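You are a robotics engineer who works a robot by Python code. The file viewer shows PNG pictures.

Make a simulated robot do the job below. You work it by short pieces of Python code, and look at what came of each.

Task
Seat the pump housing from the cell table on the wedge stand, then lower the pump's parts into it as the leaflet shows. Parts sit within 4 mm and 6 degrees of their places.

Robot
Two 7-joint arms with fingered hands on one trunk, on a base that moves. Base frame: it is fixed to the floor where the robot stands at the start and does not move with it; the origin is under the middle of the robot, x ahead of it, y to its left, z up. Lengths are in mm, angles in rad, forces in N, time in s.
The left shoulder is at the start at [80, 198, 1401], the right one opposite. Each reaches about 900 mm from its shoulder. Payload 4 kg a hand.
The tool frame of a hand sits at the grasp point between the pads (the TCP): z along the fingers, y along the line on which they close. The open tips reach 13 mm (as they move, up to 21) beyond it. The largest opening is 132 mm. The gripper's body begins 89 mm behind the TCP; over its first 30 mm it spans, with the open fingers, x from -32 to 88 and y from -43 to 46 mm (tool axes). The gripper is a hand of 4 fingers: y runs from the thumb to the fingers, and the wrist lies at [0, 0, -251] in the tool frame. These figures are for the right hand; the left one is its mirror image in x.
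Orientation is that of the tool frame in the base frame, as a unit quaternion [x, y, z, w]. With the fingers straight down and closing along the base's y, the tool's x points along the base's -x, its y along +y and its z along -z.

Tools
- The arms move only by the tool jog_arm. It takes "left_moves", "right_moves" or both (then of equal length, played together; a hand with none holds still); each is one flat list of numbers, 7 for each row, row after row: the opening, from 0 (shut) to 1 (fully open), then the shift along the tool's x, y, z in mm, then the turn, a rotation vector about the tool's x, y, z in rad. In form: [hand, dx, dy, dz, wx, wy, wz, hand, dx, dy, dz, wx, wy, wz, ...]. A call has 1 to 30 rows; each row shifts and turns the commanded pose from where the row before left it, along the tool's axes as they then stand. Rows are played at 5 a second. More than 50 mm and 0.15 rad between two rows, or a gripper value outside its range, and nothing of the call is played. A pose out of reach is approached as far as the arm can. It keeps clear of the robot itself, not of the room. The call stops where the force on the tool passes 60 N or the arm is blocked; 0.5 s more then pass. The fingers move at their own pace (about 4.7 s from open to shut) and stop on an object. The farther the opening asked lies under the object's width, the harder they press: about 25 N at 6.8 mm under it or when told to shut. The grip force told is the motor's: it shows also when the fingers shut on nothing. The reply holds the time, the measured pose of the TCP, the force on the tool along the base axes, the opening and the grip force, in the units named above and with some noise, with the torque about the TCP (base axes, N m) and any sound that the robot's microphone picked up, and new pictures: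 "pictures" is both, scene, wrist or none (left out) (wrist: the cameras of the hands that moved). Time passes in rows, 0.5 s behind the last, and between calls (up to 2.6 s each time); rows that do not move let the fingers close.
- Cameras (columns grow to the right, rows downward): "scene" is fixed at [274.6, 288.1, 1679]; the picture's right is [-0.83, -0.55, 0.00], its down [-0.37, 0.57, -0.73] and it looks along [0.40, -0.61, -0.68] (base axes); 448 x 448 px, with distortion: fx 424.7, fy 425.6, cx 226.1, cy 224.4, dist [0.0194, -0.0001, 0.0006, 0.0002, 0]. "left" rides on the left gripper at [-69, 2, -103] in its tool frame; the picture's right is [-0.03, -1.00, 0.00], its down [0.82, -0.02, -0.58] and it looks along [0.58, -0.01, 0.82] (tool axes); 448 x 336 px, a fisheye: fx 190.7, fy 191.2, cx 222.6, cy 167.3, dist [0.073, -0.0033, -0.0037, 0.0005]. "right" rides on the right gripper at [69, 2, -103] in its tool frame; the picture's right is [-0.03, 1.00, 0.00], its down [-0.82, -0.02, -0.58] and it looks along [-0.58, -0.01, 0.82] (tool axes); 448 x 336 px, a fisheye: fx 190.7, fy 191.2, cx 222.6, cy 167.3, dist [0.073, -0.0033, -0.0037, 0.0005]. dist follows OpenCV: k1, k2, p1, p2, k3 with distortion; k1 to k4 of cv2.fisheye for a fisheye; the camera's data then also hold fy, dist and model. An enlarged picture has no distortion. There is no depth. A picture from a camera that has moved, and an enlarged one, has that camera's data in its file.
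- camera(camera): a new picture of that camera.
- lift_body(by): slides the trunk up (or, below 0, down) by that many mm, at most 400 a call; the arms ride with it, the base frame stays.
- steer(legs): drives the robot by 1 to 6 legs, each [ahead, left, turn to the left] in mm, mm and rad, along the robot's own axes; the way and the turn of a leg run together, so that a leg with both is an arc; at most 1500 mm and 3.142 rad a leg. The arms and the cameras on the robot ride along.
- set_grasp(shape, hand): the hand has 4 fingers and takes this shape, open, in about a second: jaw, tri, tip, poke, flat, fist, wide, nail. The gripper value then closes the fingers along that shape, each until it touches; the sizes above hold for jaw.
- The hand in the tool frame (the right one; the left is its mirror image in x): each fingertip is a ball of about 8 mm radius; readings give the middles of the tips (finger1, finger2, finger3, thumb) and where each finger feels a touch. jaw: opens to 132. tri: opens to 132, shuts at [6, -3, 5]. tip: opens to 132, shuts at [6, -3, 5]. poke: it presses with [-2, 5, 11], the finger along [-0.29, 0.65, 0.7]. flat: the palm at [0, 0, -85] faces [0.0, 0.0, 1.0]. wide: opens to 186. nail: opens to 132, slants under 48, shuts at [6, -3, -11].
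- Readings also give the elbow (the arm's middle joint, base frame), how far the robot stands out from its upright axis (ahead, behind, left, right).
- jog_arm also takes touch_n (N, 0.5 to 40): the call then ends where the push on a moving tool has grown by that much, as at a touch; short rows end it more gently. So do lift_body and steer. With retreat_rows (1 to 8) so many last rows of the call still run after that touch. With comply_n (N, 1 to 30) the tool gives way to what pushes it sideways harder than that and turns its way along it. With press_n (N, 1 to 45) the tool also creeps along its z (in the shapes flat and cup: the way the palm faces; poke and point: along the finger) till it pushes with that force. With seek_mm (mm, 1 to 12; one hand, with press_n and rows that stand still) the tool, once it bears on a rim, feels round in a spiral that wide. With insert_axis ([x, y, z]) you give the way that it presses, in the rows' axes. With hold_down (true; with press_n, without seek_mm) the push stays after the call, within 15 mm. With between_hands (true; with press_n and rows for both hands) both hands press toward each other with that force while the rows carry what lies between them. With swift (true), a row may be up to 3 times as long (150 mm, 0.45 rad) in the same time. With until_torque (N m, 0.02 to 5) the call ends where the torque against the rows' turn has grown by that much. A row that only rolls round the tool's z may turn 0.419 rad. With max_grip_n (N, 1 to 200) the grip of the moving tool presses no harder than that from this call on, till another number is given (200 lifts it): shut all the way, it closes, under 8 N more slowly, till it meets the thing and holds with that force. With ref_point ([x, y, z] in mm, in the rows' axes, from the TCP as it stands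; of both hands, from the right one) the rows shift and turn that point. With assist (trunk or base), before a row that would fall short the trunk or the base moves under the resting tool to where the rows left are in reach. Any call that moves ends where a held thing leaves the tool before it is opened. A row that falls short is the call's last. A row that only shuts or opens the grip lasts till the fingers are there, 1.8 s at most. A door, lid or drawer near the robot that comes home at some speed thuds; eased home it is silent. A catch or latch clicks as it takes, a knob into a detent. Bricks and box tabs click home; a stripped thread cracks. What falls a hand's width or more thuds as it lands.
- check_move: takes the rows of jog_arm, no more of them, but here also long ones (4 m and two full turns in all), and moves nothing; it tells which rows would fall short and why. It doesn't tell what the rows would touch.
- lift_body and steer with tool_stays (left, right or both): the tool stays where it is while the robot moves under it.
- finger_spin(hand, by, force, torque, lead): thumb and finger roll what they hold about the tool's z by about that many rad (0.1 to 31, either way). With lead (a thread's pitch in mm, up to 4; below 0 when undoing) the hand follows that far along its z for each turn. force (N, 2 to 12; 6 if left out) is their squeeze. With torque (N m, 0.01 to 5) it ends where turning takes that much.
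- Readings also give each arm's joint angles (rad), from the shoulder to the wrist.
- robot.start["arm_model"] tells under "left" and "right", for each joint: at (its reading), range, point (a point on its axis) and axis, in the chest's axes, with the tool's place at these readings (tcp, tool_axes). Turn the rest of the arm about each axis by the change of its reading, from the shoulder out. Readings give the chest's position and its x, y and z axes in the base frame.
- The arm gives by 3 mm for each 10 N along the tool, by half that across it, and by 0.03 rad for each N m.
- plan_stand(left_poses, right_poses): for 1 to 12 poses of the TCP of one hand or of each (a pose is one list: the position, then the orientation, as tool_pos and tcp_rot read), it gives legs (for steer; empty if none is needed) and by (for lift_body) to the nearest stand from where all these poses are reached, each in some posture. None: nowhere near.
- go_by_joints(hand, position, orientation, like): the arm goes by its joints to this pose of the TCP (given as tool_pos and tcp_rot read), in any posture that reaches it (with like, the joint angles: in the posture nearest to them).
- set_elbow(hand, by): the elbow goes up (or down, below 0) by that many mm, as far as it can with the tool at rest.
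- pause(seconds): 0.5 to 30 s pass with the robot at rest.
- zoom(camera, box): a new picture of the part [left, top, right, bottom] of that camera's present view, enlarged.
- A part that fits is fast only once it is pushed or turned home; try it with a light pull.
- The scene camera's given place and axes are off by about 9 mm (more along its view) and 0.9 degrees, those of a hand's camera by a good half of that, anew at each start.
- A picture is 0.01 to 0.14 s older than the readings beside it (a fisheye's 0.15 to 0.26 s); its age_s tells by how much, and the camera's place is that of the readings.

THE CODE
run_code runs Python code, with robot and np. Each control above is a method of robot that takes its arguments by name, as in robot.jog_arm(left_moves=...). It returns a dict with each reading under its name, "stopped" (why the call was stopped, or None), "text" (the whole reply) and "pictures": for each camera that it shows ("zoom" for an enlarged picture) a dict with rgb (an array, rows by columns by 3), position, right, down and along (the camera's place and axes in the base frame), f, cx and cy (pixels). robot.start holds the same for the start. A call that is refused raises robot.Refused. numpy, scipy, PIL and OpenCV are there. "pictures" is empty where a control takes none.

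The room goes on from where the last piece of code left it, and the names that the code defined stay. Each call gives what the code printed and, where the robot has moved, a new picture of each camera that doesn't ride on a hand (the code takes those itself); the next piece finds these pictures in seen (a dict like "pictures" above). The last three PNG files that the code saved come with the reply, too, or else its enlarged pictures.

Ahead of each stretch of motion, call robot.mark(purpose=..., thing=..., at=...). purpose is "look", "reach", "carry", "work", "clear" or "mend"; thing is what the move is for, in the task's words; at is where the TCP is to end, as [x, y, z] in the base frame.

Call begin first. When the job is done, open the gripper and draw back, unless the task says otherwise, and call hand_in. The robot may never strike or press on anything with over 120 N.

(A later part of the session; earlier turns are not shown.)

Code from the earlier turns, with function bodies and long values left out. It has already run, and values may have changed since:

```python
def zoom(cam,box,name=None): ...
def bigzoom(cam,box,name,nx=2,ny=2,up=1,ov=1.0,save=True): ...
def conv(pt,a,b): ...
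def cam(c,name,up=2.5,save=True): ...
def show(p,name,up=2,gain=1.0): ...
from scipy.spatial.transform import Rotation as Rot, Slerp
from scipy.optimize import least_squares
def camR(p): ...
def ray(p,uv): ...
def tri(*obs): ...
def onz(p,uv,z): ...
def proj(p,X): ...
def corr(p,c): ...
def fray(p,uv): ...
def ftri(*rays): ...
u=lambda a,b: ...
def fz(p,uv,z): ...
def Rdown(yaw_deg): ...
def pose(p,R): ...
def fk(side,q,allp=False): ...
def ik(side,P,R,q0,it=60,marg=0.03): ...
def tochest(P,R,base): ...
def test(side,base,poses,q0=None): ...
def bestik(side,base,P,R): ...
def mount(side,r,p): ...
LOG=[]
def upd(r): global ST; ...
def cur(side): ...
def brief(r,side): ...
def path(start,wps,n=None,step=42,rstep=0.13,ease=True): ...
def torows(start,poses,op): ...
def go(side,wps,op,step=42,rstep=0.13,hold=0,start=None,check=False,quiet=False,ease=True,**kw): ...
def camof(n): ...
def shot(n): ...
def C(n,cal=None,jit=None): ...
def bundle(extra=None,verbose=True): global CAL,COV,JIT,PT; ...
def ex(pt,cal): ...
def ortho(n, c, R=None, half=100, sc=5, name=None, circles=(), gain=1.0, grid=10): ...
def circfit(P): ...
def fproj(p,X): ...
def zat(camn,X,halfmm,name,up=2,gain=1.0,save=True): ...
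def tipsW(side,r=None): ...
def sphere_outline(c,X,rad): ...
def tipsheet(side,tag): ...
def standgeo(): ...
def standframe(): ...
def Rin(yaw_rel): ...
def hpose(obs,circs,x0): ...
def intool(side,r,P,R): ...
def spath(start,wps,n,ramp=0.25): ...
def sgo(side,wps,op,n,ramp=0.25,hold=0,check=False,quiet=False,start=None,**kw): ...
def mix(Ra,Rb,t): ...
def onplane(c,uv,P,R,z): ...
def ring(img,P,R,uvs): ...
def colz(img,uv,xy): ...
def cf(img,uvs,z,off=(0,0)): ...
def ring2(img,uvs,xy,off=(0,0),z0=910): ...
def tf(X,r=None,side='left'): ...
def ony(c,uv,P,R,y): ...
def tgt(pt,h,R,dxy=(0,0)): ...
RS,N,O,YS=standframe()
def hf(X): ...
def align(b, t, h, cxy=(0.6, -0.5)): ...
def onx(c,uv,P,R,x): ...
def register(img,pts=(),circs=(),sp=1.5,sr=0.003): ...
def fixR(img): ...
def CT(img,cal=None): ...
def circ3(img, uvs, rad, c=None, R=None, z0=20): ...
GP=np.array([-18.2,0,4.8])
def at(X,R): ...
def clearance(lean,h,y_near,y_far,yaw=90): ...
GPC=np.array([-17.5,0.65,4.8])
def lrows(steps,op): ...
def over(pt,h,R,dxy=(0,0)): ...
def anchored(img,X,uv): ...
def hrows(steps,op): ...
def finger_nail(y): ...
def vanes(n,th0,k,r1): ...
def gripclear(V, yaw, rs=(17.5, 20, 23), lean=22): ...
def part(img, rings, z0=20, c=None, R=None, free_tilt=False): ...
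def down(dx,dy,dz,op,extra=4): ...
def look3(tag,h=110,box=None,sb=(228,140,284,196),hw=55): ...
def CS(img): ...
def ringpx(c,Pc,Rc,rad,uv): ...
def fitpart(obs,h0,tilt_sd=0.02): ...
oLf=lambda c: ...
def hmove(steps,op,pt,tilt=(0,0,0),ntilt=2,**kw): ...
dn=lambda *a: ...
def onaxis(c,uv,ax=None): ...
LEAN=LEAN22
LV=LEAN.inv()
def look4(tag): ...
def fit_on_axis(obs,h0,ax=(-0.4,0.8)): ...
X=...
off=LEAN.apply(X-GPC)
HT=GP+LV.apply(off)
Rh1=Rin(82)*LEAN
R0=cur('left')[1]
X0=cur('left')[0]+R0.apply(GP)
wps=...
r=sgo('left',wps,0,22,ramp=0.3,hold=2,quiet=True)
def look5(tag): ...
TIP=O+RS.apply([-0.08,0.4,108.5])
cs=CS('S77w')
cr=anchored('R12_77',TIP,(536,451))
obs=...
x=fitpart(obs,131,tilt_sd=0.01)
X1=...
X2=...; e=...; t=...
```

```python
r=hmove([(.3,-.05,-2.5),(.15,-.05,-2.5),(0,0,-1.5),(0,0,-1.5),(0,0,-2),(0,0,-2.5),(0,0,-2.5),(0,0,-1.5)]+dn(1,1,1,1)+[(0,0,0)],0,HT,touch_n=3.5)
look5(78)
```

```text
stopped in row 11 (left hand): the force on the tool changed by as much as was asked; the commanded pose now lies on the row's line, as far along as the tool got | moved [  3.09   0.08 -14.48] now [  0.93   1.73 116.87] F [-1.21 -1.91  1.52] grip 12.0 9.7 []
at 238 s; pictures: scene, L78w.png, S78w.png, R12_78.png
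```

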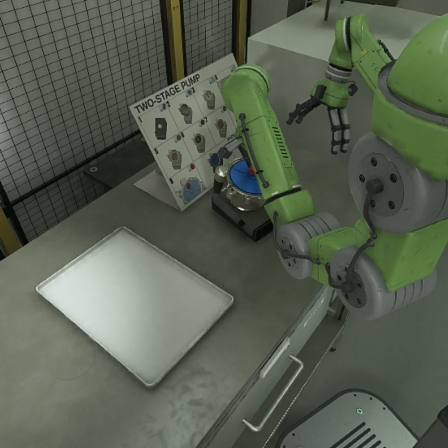

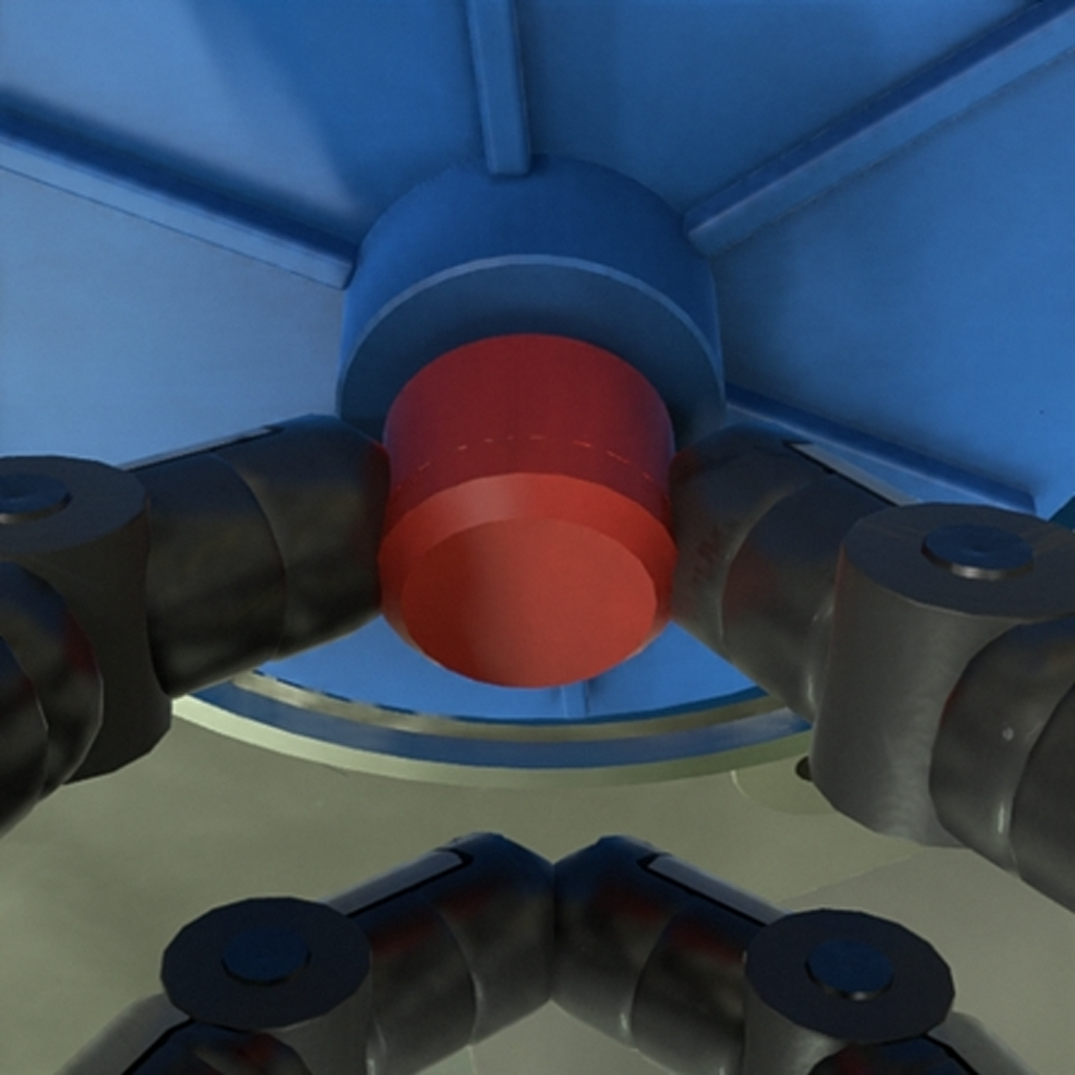

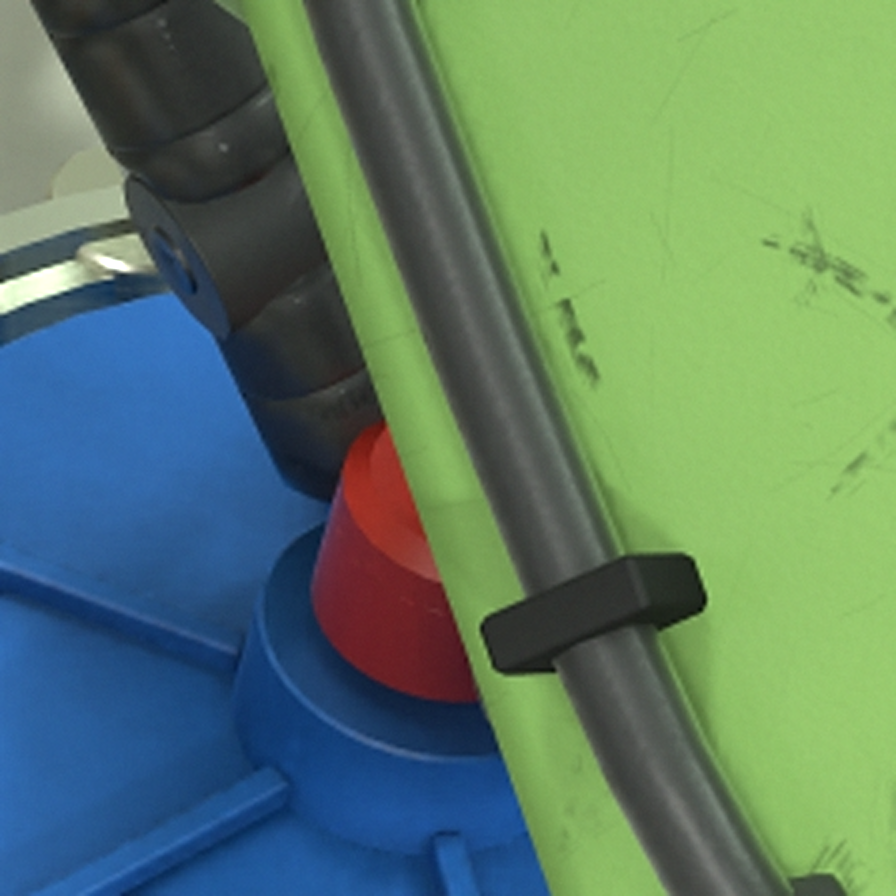

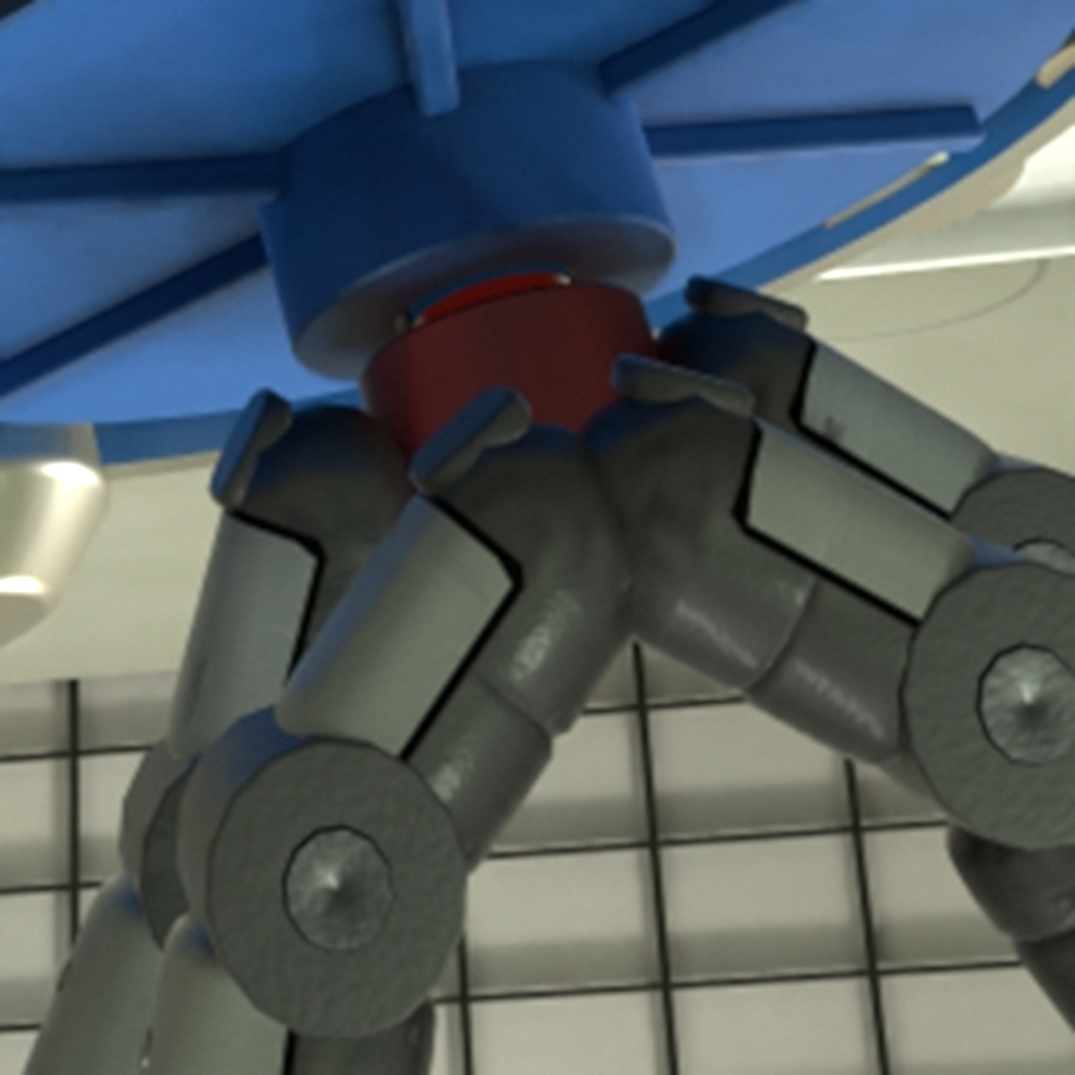

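```python
cs=CS('S78w'); HUBR=None
cr0=cr; Xa=O+RS.apply(onplane(cr0,(678,245),O,RS,97.1))
cr=anchored('R12_78',Xa,(675,246))
obs=[(cs,11.03,1.94,[(341,485),(352,520),(385,556),(435,580),(355,445)]),(cs,11.03,15.6,[(313,598),(325,640),(360,673),(410,695),(470,702)]),
(cr,11.03,15.6,[(361,383),(388,345),(440,318),(500,297),(560,285),(610,283),(642,298)])]
x=fitpart(obs,116,tilt_sd=0.01); print('bottom',x[:3]-Rot.from_rotvec([x[3],x[4],0]).apply([0,0,15.6]))
X1,t,e=part('L78w',[(9.0,0,[(402,601),(529,518),(656,604),(529,688),(439,542),(619,545),(439,660),(617,663)]),(11.03,1.94,[(529,472),(464,481),(594,483),(414,510),(644,514),(677,557)]),(11.03,15.6,[(529,333),(464,345),(594,346),(414,378),(649,383)])],z0=0); print(LEAN.apply(X1-GPC),e)
c=CT('L78w')
for uv in [(515,438),(580,441),(425,465),(645,472)]:
    print(least_squares(lambda d:np.linalg.norm(onplane(c,uv,X1,LV,d[0])[:2])-11.03,[6]).x)
```

```text
top [ -0.17   0.94 116.23] tilt [0.12 0.37] sd [0.09 0.08 0.06] rms 1.34
bottom [ -0.27   0.97 100.63]
[-0.46  1.96 -7.22] 0.28
[5.31]
[5.6]
[5.35]
[5.69]
at 238 s; pictures: none, as the robot has not moved
```

```python
robot.mark(purpose='work',thing='cap',at=[float(x) for x in cur('left')[0]-N*2.5])
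r=hmove([(-.2,-.35,-1),(-.1,-.2,-1),(0,0,-1),(0,0,-.7),(0,0,0),(0,0,0)],0,HT,touch_n=8)
print(r['text'][-300:])
look5(79)
```

```text
None | moved [-0.59 -0.5  -1.5 ] now [  0.33   1.24 115.37] F [-1.32 -1.59  6.53] grip 11.6 10.1 []
rn about the tool's z of: [2.443, -3.84]
trunk travel left (down, up): [-814.0, 26.0]
robot x, y, heading: [131.7, -278.4, -0.437]
stands out: [668.0, 275.0, 275.0, 275.0]
chest position: [133.8, -279.6, 1404.7]
chest axes: [[0.9057, -0.424, -0.0015], [0.424, 0.9057, 0.0006], [0.0011, -0.0012, 1.0]]
at 239 s; pictures: scene, L79w.png, S79w.png, R12_79.png
```

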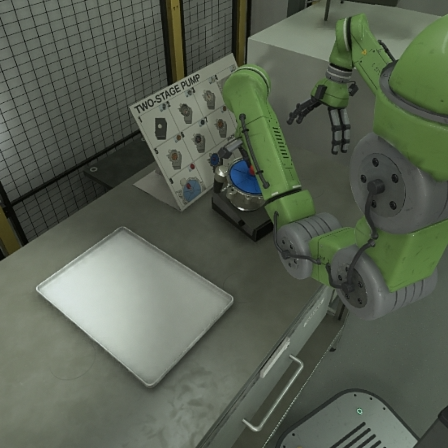

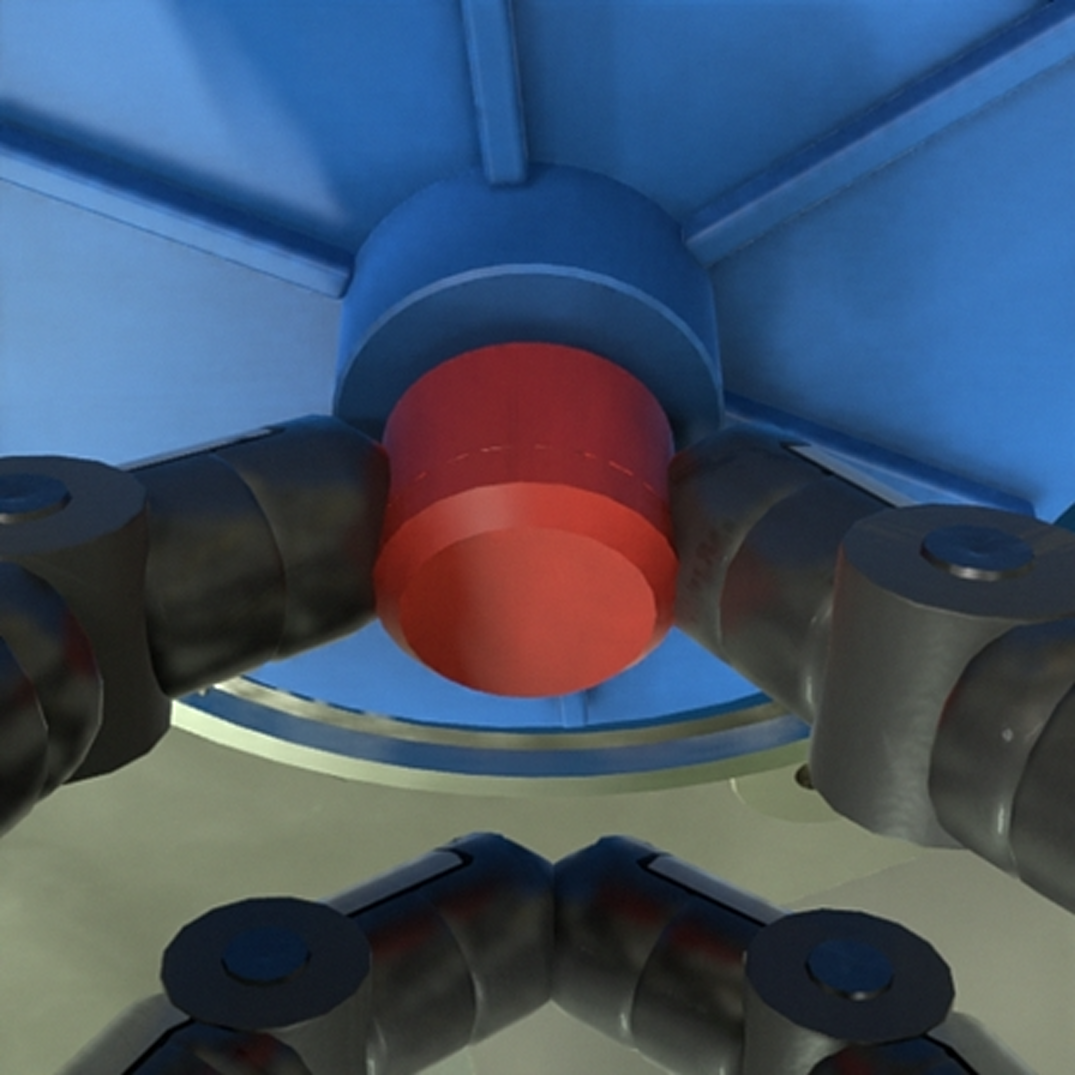

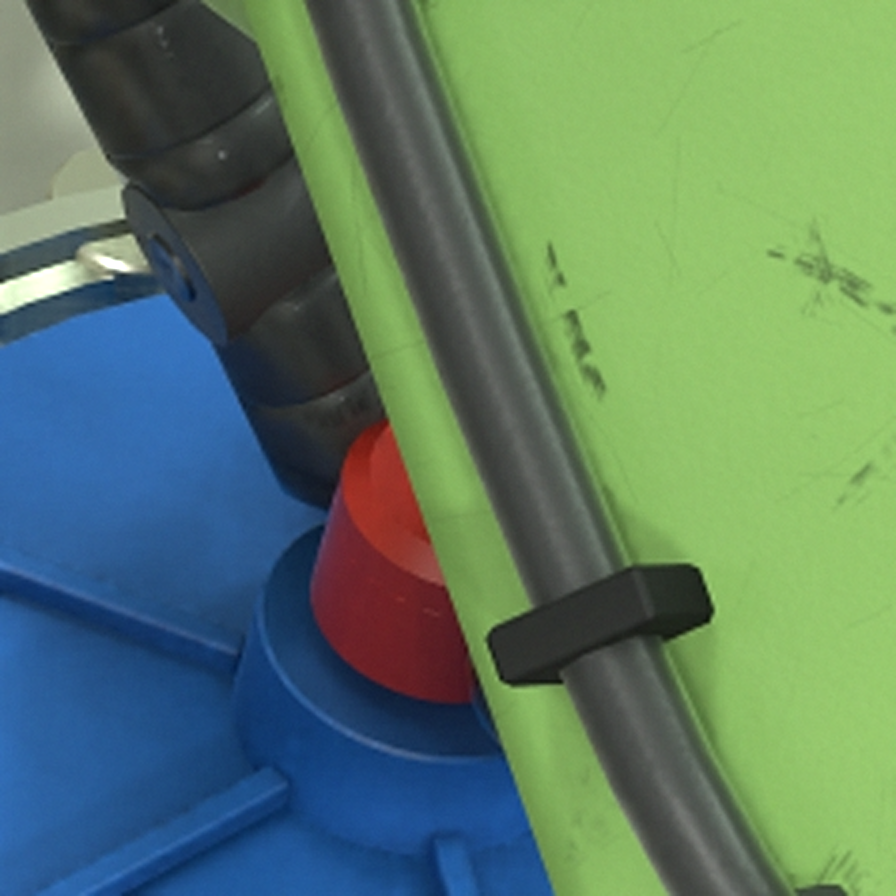

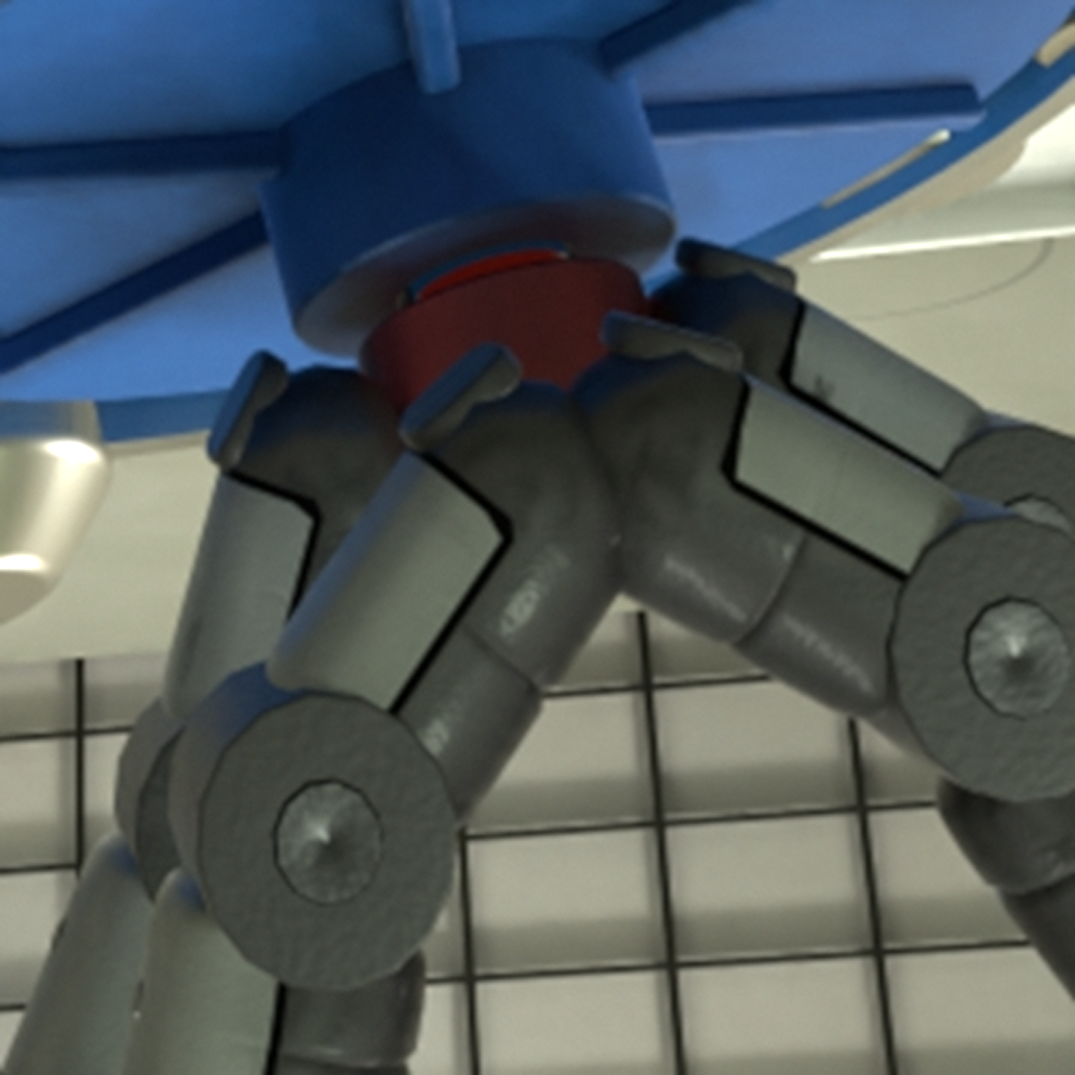

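```python
p=robot.camera(camera='left')['pictures']['left']; show(p,'L80f',2.4,1.2)
cr=anchored('R12_77',TIP,(536,451))
for nm,uv in [('shoulder outer',(494,300)),('tip root',(502,325))]:
    print(nm,onaxis(cr,np.array(uv),(-0.08,0.4)))
from PIL import Image
im=Image.open('R12_77.png').crop((380,230,640,490)).resize((1040,1040),Image.BICUBIC); im.save('tipcrop.png')
im=Image.open('rect.png').crop((600,860,800,1060)).resize((1000,1000),Image.BICUBIC); im.save('fin.png')
```

```text
shoulder outer (np.float64(97.6), array([-2.59,  0.77]))
tip root (np.float64(99.5), array([-3.12,  0.93]))
at 239 s; pictures: L80f.png, tipcrop.png, fin.png
```

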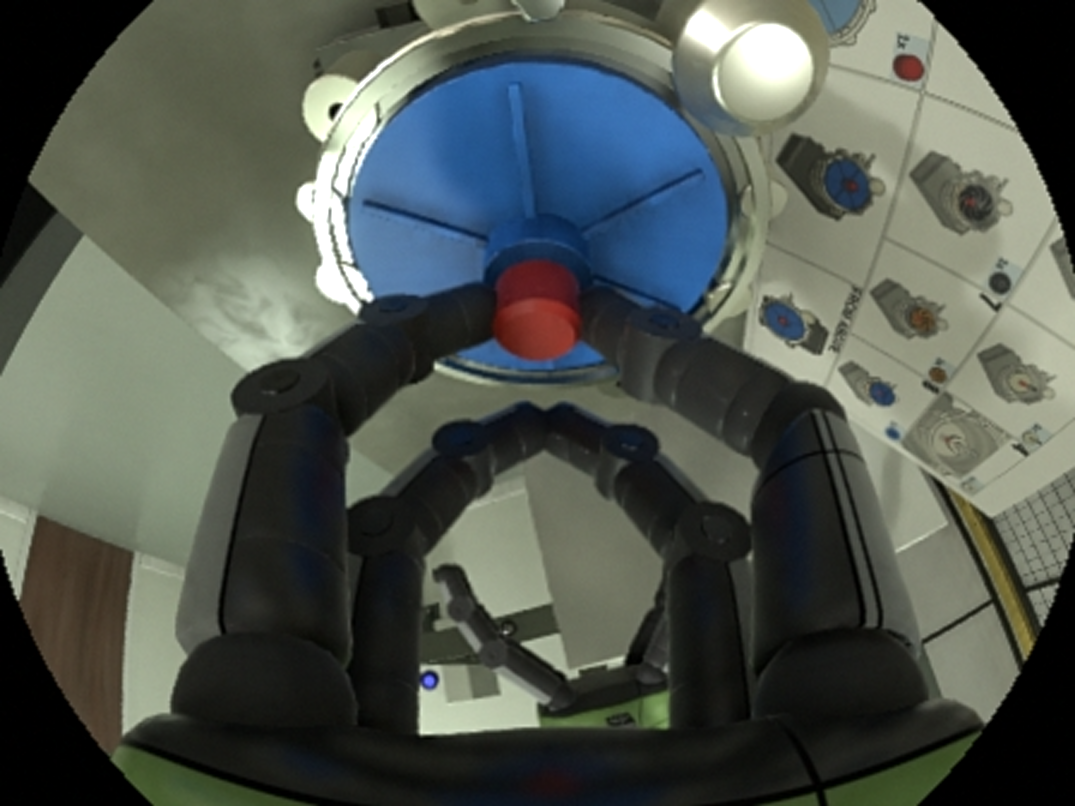

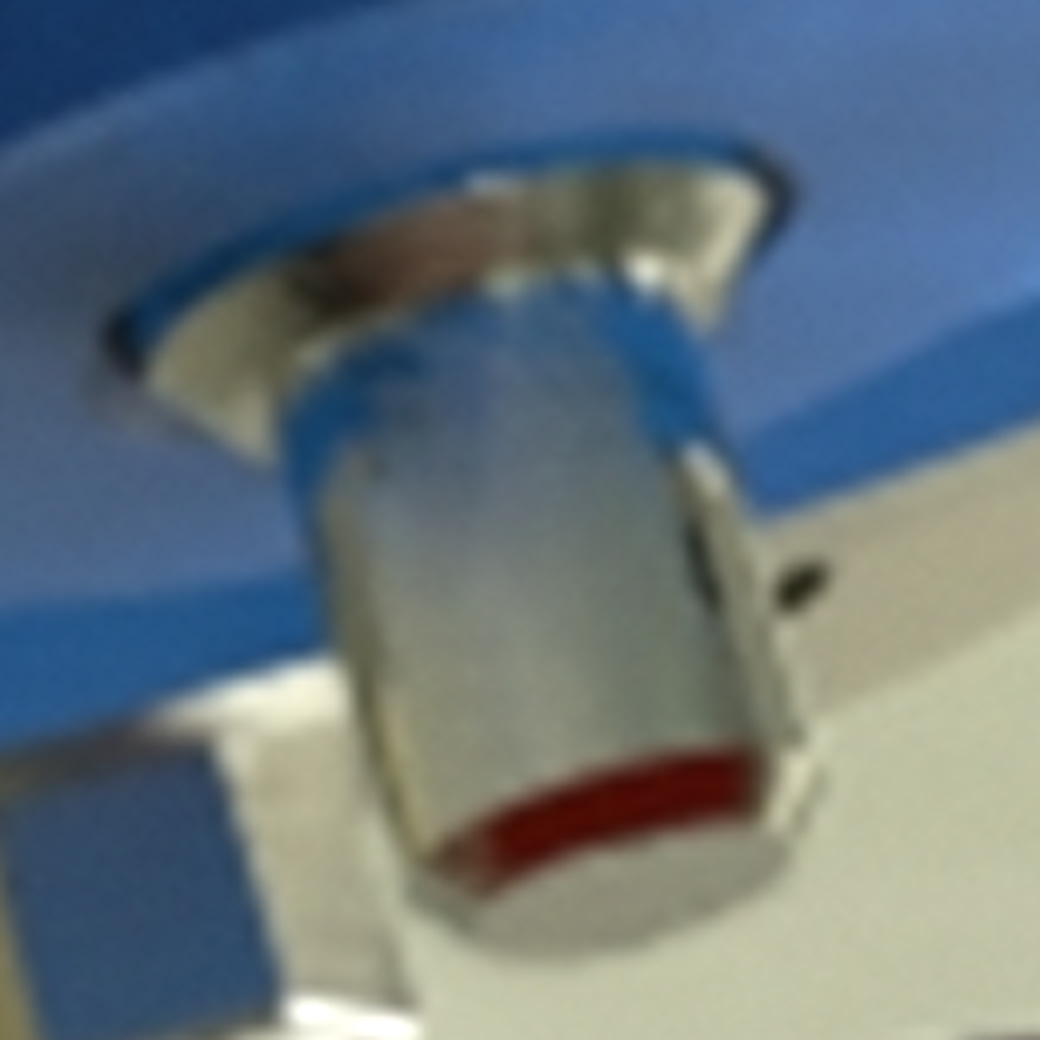

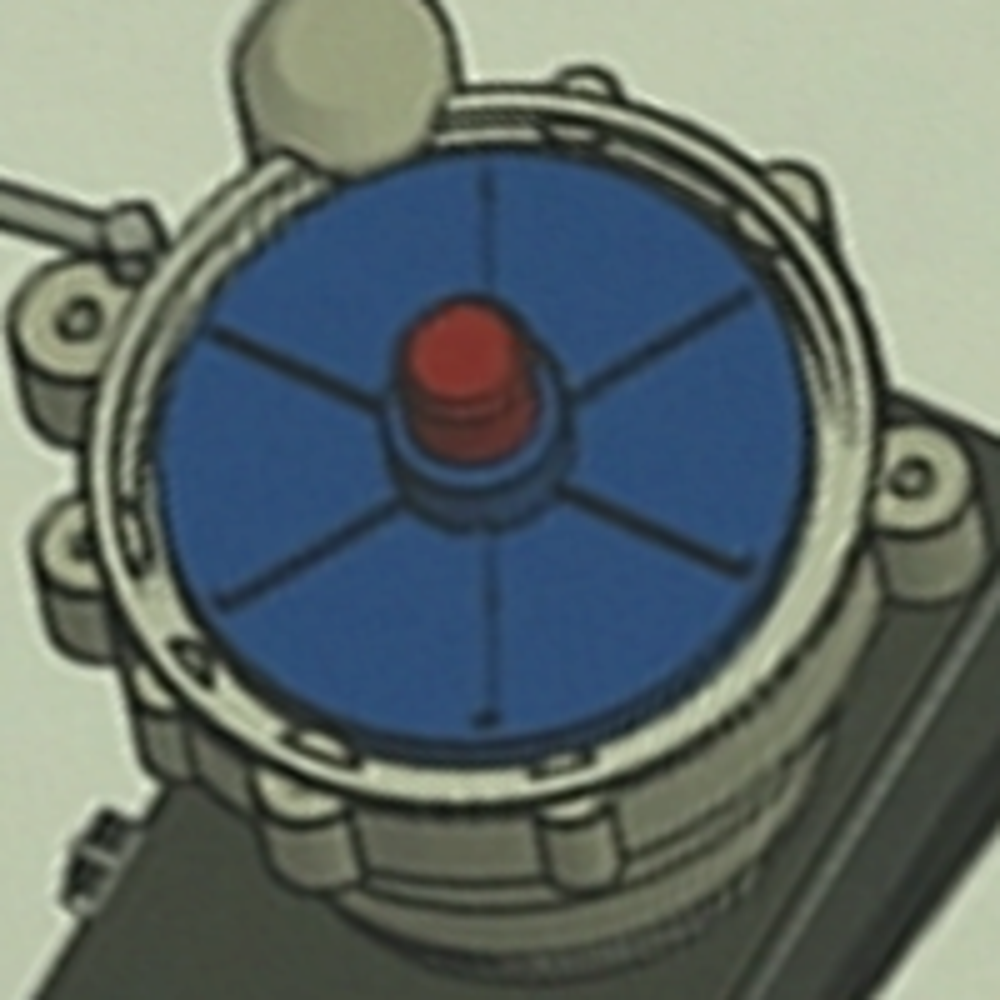

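```python
Rcur=cur('left')[1]; Xc=cur('left')[0]+Rcur.apply(GP)
Rend=Rdown(80)*Rot.from_euler('y',18,degrees=True); Xend=np.array([610,-270,1115.])
robot.mark(purpose='clear',thing='cap',at=[float(x) for x in at(Xend,Rend)[0]])
r=hmove([(0,0,1.2),(0,0,.6),(0,0,0),(0,0,0),(0,0,0),(0,0,3),(0,0,8),(0,0,12),(0,0,11)],0.26,HT)
look5(81)
print(r['text'][-200:])
```

```text
None | moved [-0.34 -0.65 32.81] now [ -0.01   0.59 148.18] F [0.12 0.44 0.18] grip 0.0 36.7 [('heard', 'snap')]
 -278.4, -0.437]
stands out: [669.0, 275.0, 275.0, 275.0]
chest position: [133.8, -279.2, 1404.4]
chest axes: [[0.9057, -0.4239, -0.0026], [0.4239, 0.9057, 0.0003], [0.0022, -0.0013, 1.0]]
heard: snap
at 241 s; pictures: scene, L81w.png, S81w.png, R12_81.png
```

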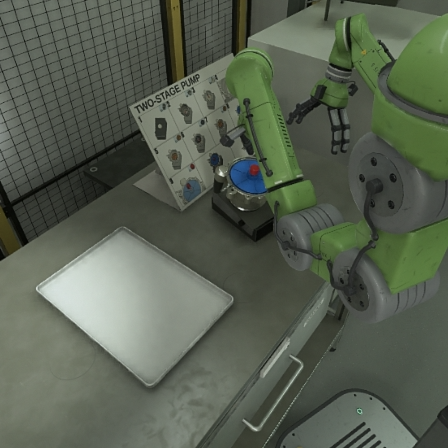

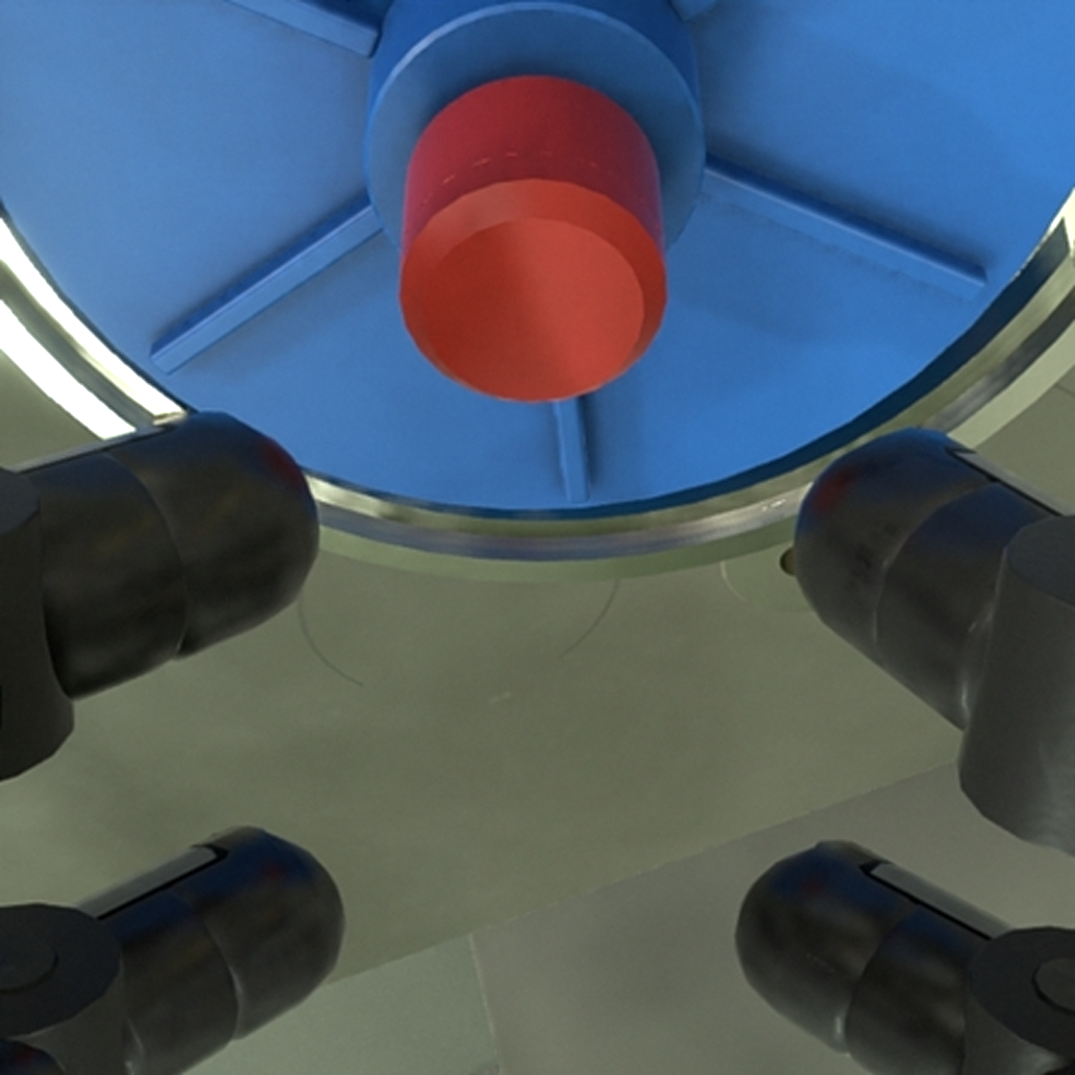

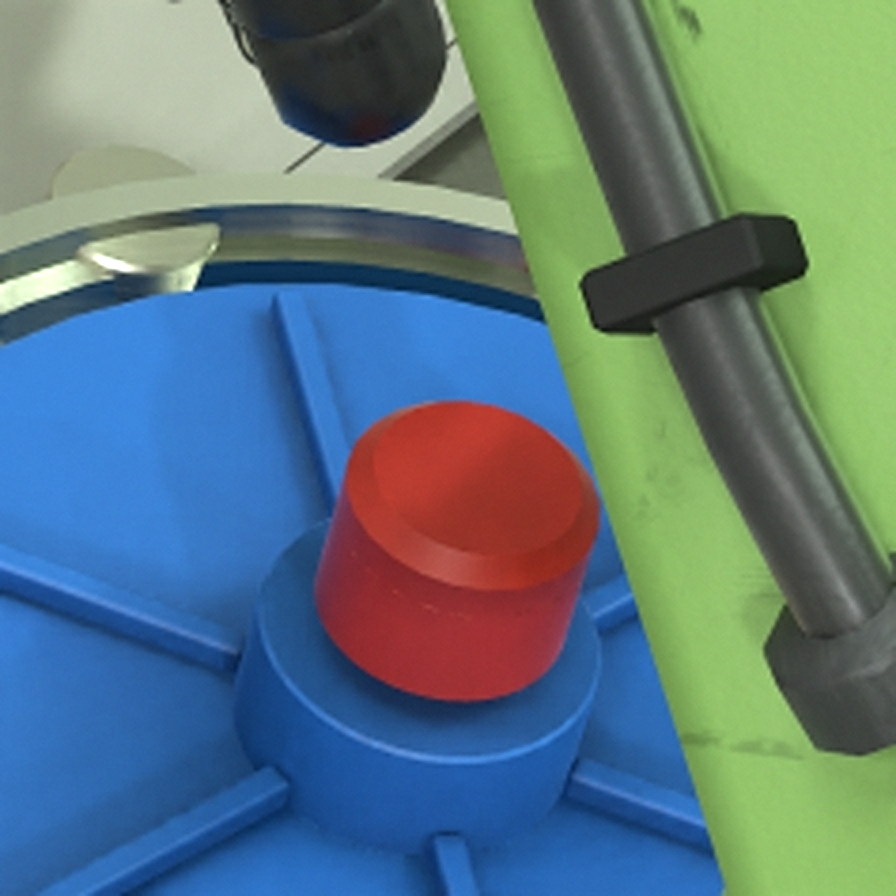

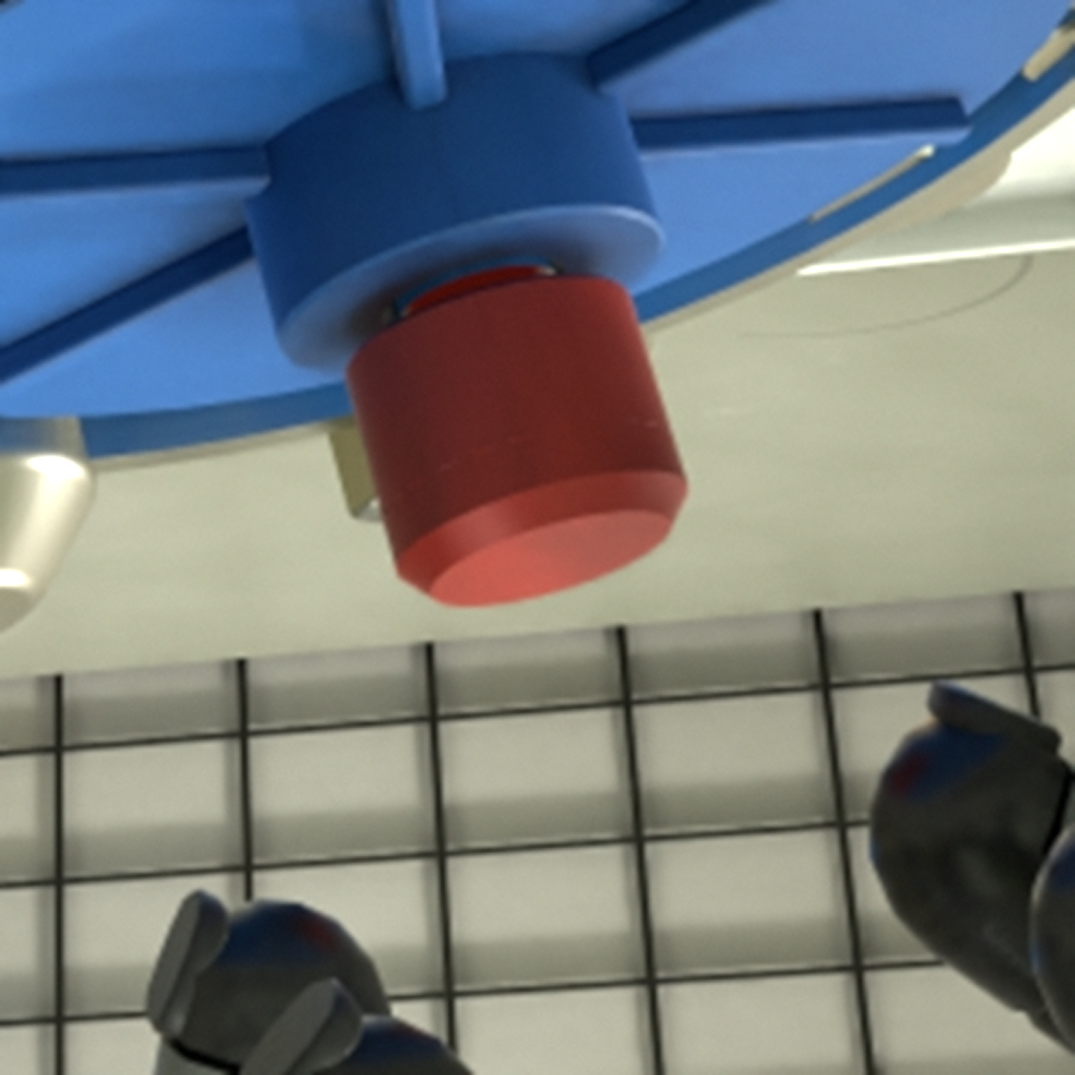

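```python
for l in LOG:
    if 'heard' in l or 'heard' in l.get('text',''): print(l.get('t'),l.get('heard'),l.get('stopped'))
print(len(LOG),[l.get('t') for l in LOG[-8:]])
print({k:v for k,v in robot.start.items() if k not in('pictures','arm_model','text')}.keys())
cs=CS('S81w'); cr=anchored('R12_81',Xa,(663,239))
obs=[(cs,9.0,0,[(373,465),(400,418),(460,402),(540,430),(584,490),(560,540),(500,556),(420,531)]),(cs,11.03,1.94,[(345,485),(356,520),(390,557),(440,581),(500,589),(570,570),(600,515)]),(cs,11.03,15.6,[(315,598),(327,640),(362,673),(412,695),(470,702),(530,685)]),
(cr,11.03,15.6,[(346,377),(373,339),(425,312),(485,291),(545,278),(595,277),(627,292)]),(cr,9,0,[(430,590),(480,549),(560,520),(630,509),(672,521),(620,568),(540,596),(470,606)])]
x=fitpart(obs,116,tilt_sd=0.05)
```

```text
241.4 snap None
90 [220.1, 225.4, 226.8, 229.3, 235.1, 237.7, 239.1, 241.4]
dict_keys(['stopped', 't', 'left_tool_pos', 'left_tcp_rot', 'left_contact_force', 'left_wrist_torque', 'left_gripper_width', 'left_grip_force', 'left_shape', 'left_fingertips', 'left_joint angles', 'left_elbow', 'right_tool_pos', 'right_tcp_rot', 'right_contact_force', 'right_wrist_torque', 'right_gripper_width', 'right_grip_force', 'right_shape', 'right_fingertips', 'right_joint angles', 'right_elbow', 'trunk travel left (down, up)', 'robot x, y, heading', 'stands out', 'chest position', 'chest axes'])
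top [ -0.13   0.67 116.3 ] tilt [0.69 0.23] sd [0.05 0.06 0.04] rms 1.98
at 241 s; pictures: none, as the robot has not moved
```

```python
q=show(zoom('left',[165,75,285,195]),'L82w',2.4,1.3)
X1,t,e=part('L81w',[(9.0,0,[(421,305),(532,217),(643,310),(532,401),(452,243),(613,246)]),(11.03,1.94,[(400,285),(532,180),(667,290),(440,208),(625,212),(418,345),(648,350)]),(11.03,15.6,[(535,75),(470,91),(600,93),(428,128),(640,132)])],z0=25); print(LEAN.apply(X1-GPC),e)
```

```text
[-0.48  1.8  24.27] 0.24
at 241 s; pictures: L82w.png
```

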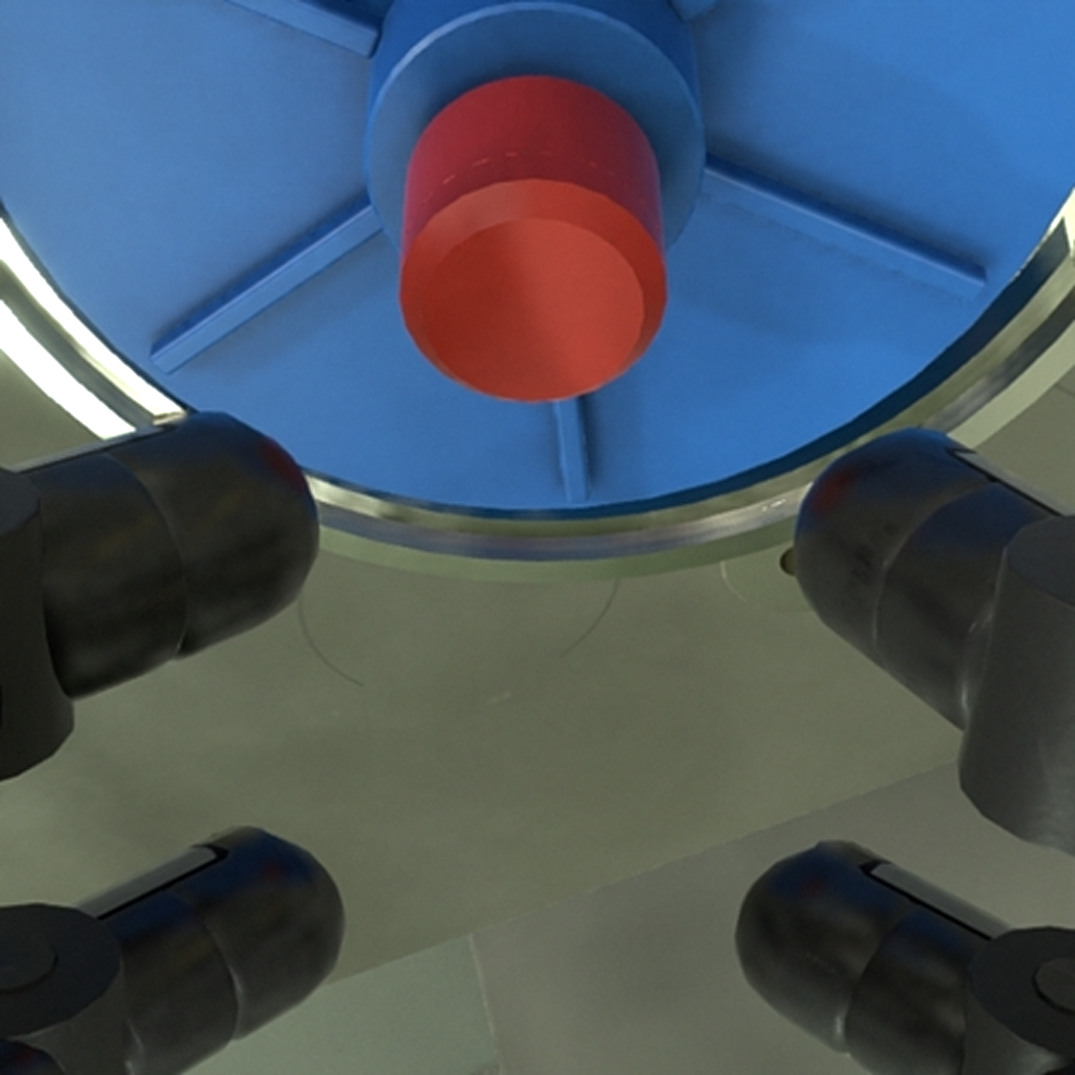

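```python
robot.mark(purpose='work',thing='cap',at=[float(x) for x in cur('left')[0]-N*30])
rows=lrows([(0,0,6),(0,0,11),(0,0,9),(0,0,4.8)],0.2)+[0,0,0,0,0,0,0]*4
r=upd(robot.jog_arm(left_moves=rows,max_grip_n=10)); print(r['stopped'],r.get('heard'),RS.inv().apply(r['left_mean force']),r['left_grip_force'])
q=show(zoom('scene',[238,150,270,182]),'S83w',2,1.5)
r=hmove([(0,0,.6),(0,0,.6),(0,0,0),(0,0,0),(0,0,0)],0,HT)
q=show(zoom('scene',[238,150,270,182]),'S84w',2,1.5)
q=zat('right',O+N*112,32,'R12_84',2.4,1.2)
```

```text
None None [ 0.97 -0.25  0.03] 9.5
None | moved [-0.19 -0.34 -0.74] now [  0.21   1.03 115.38] F [ 0.38 -0.18 -3.87] grip 9.9 6.7 []
at 246 s; pictures: scene, S83w.png, S84w.png, R12_84.png
```

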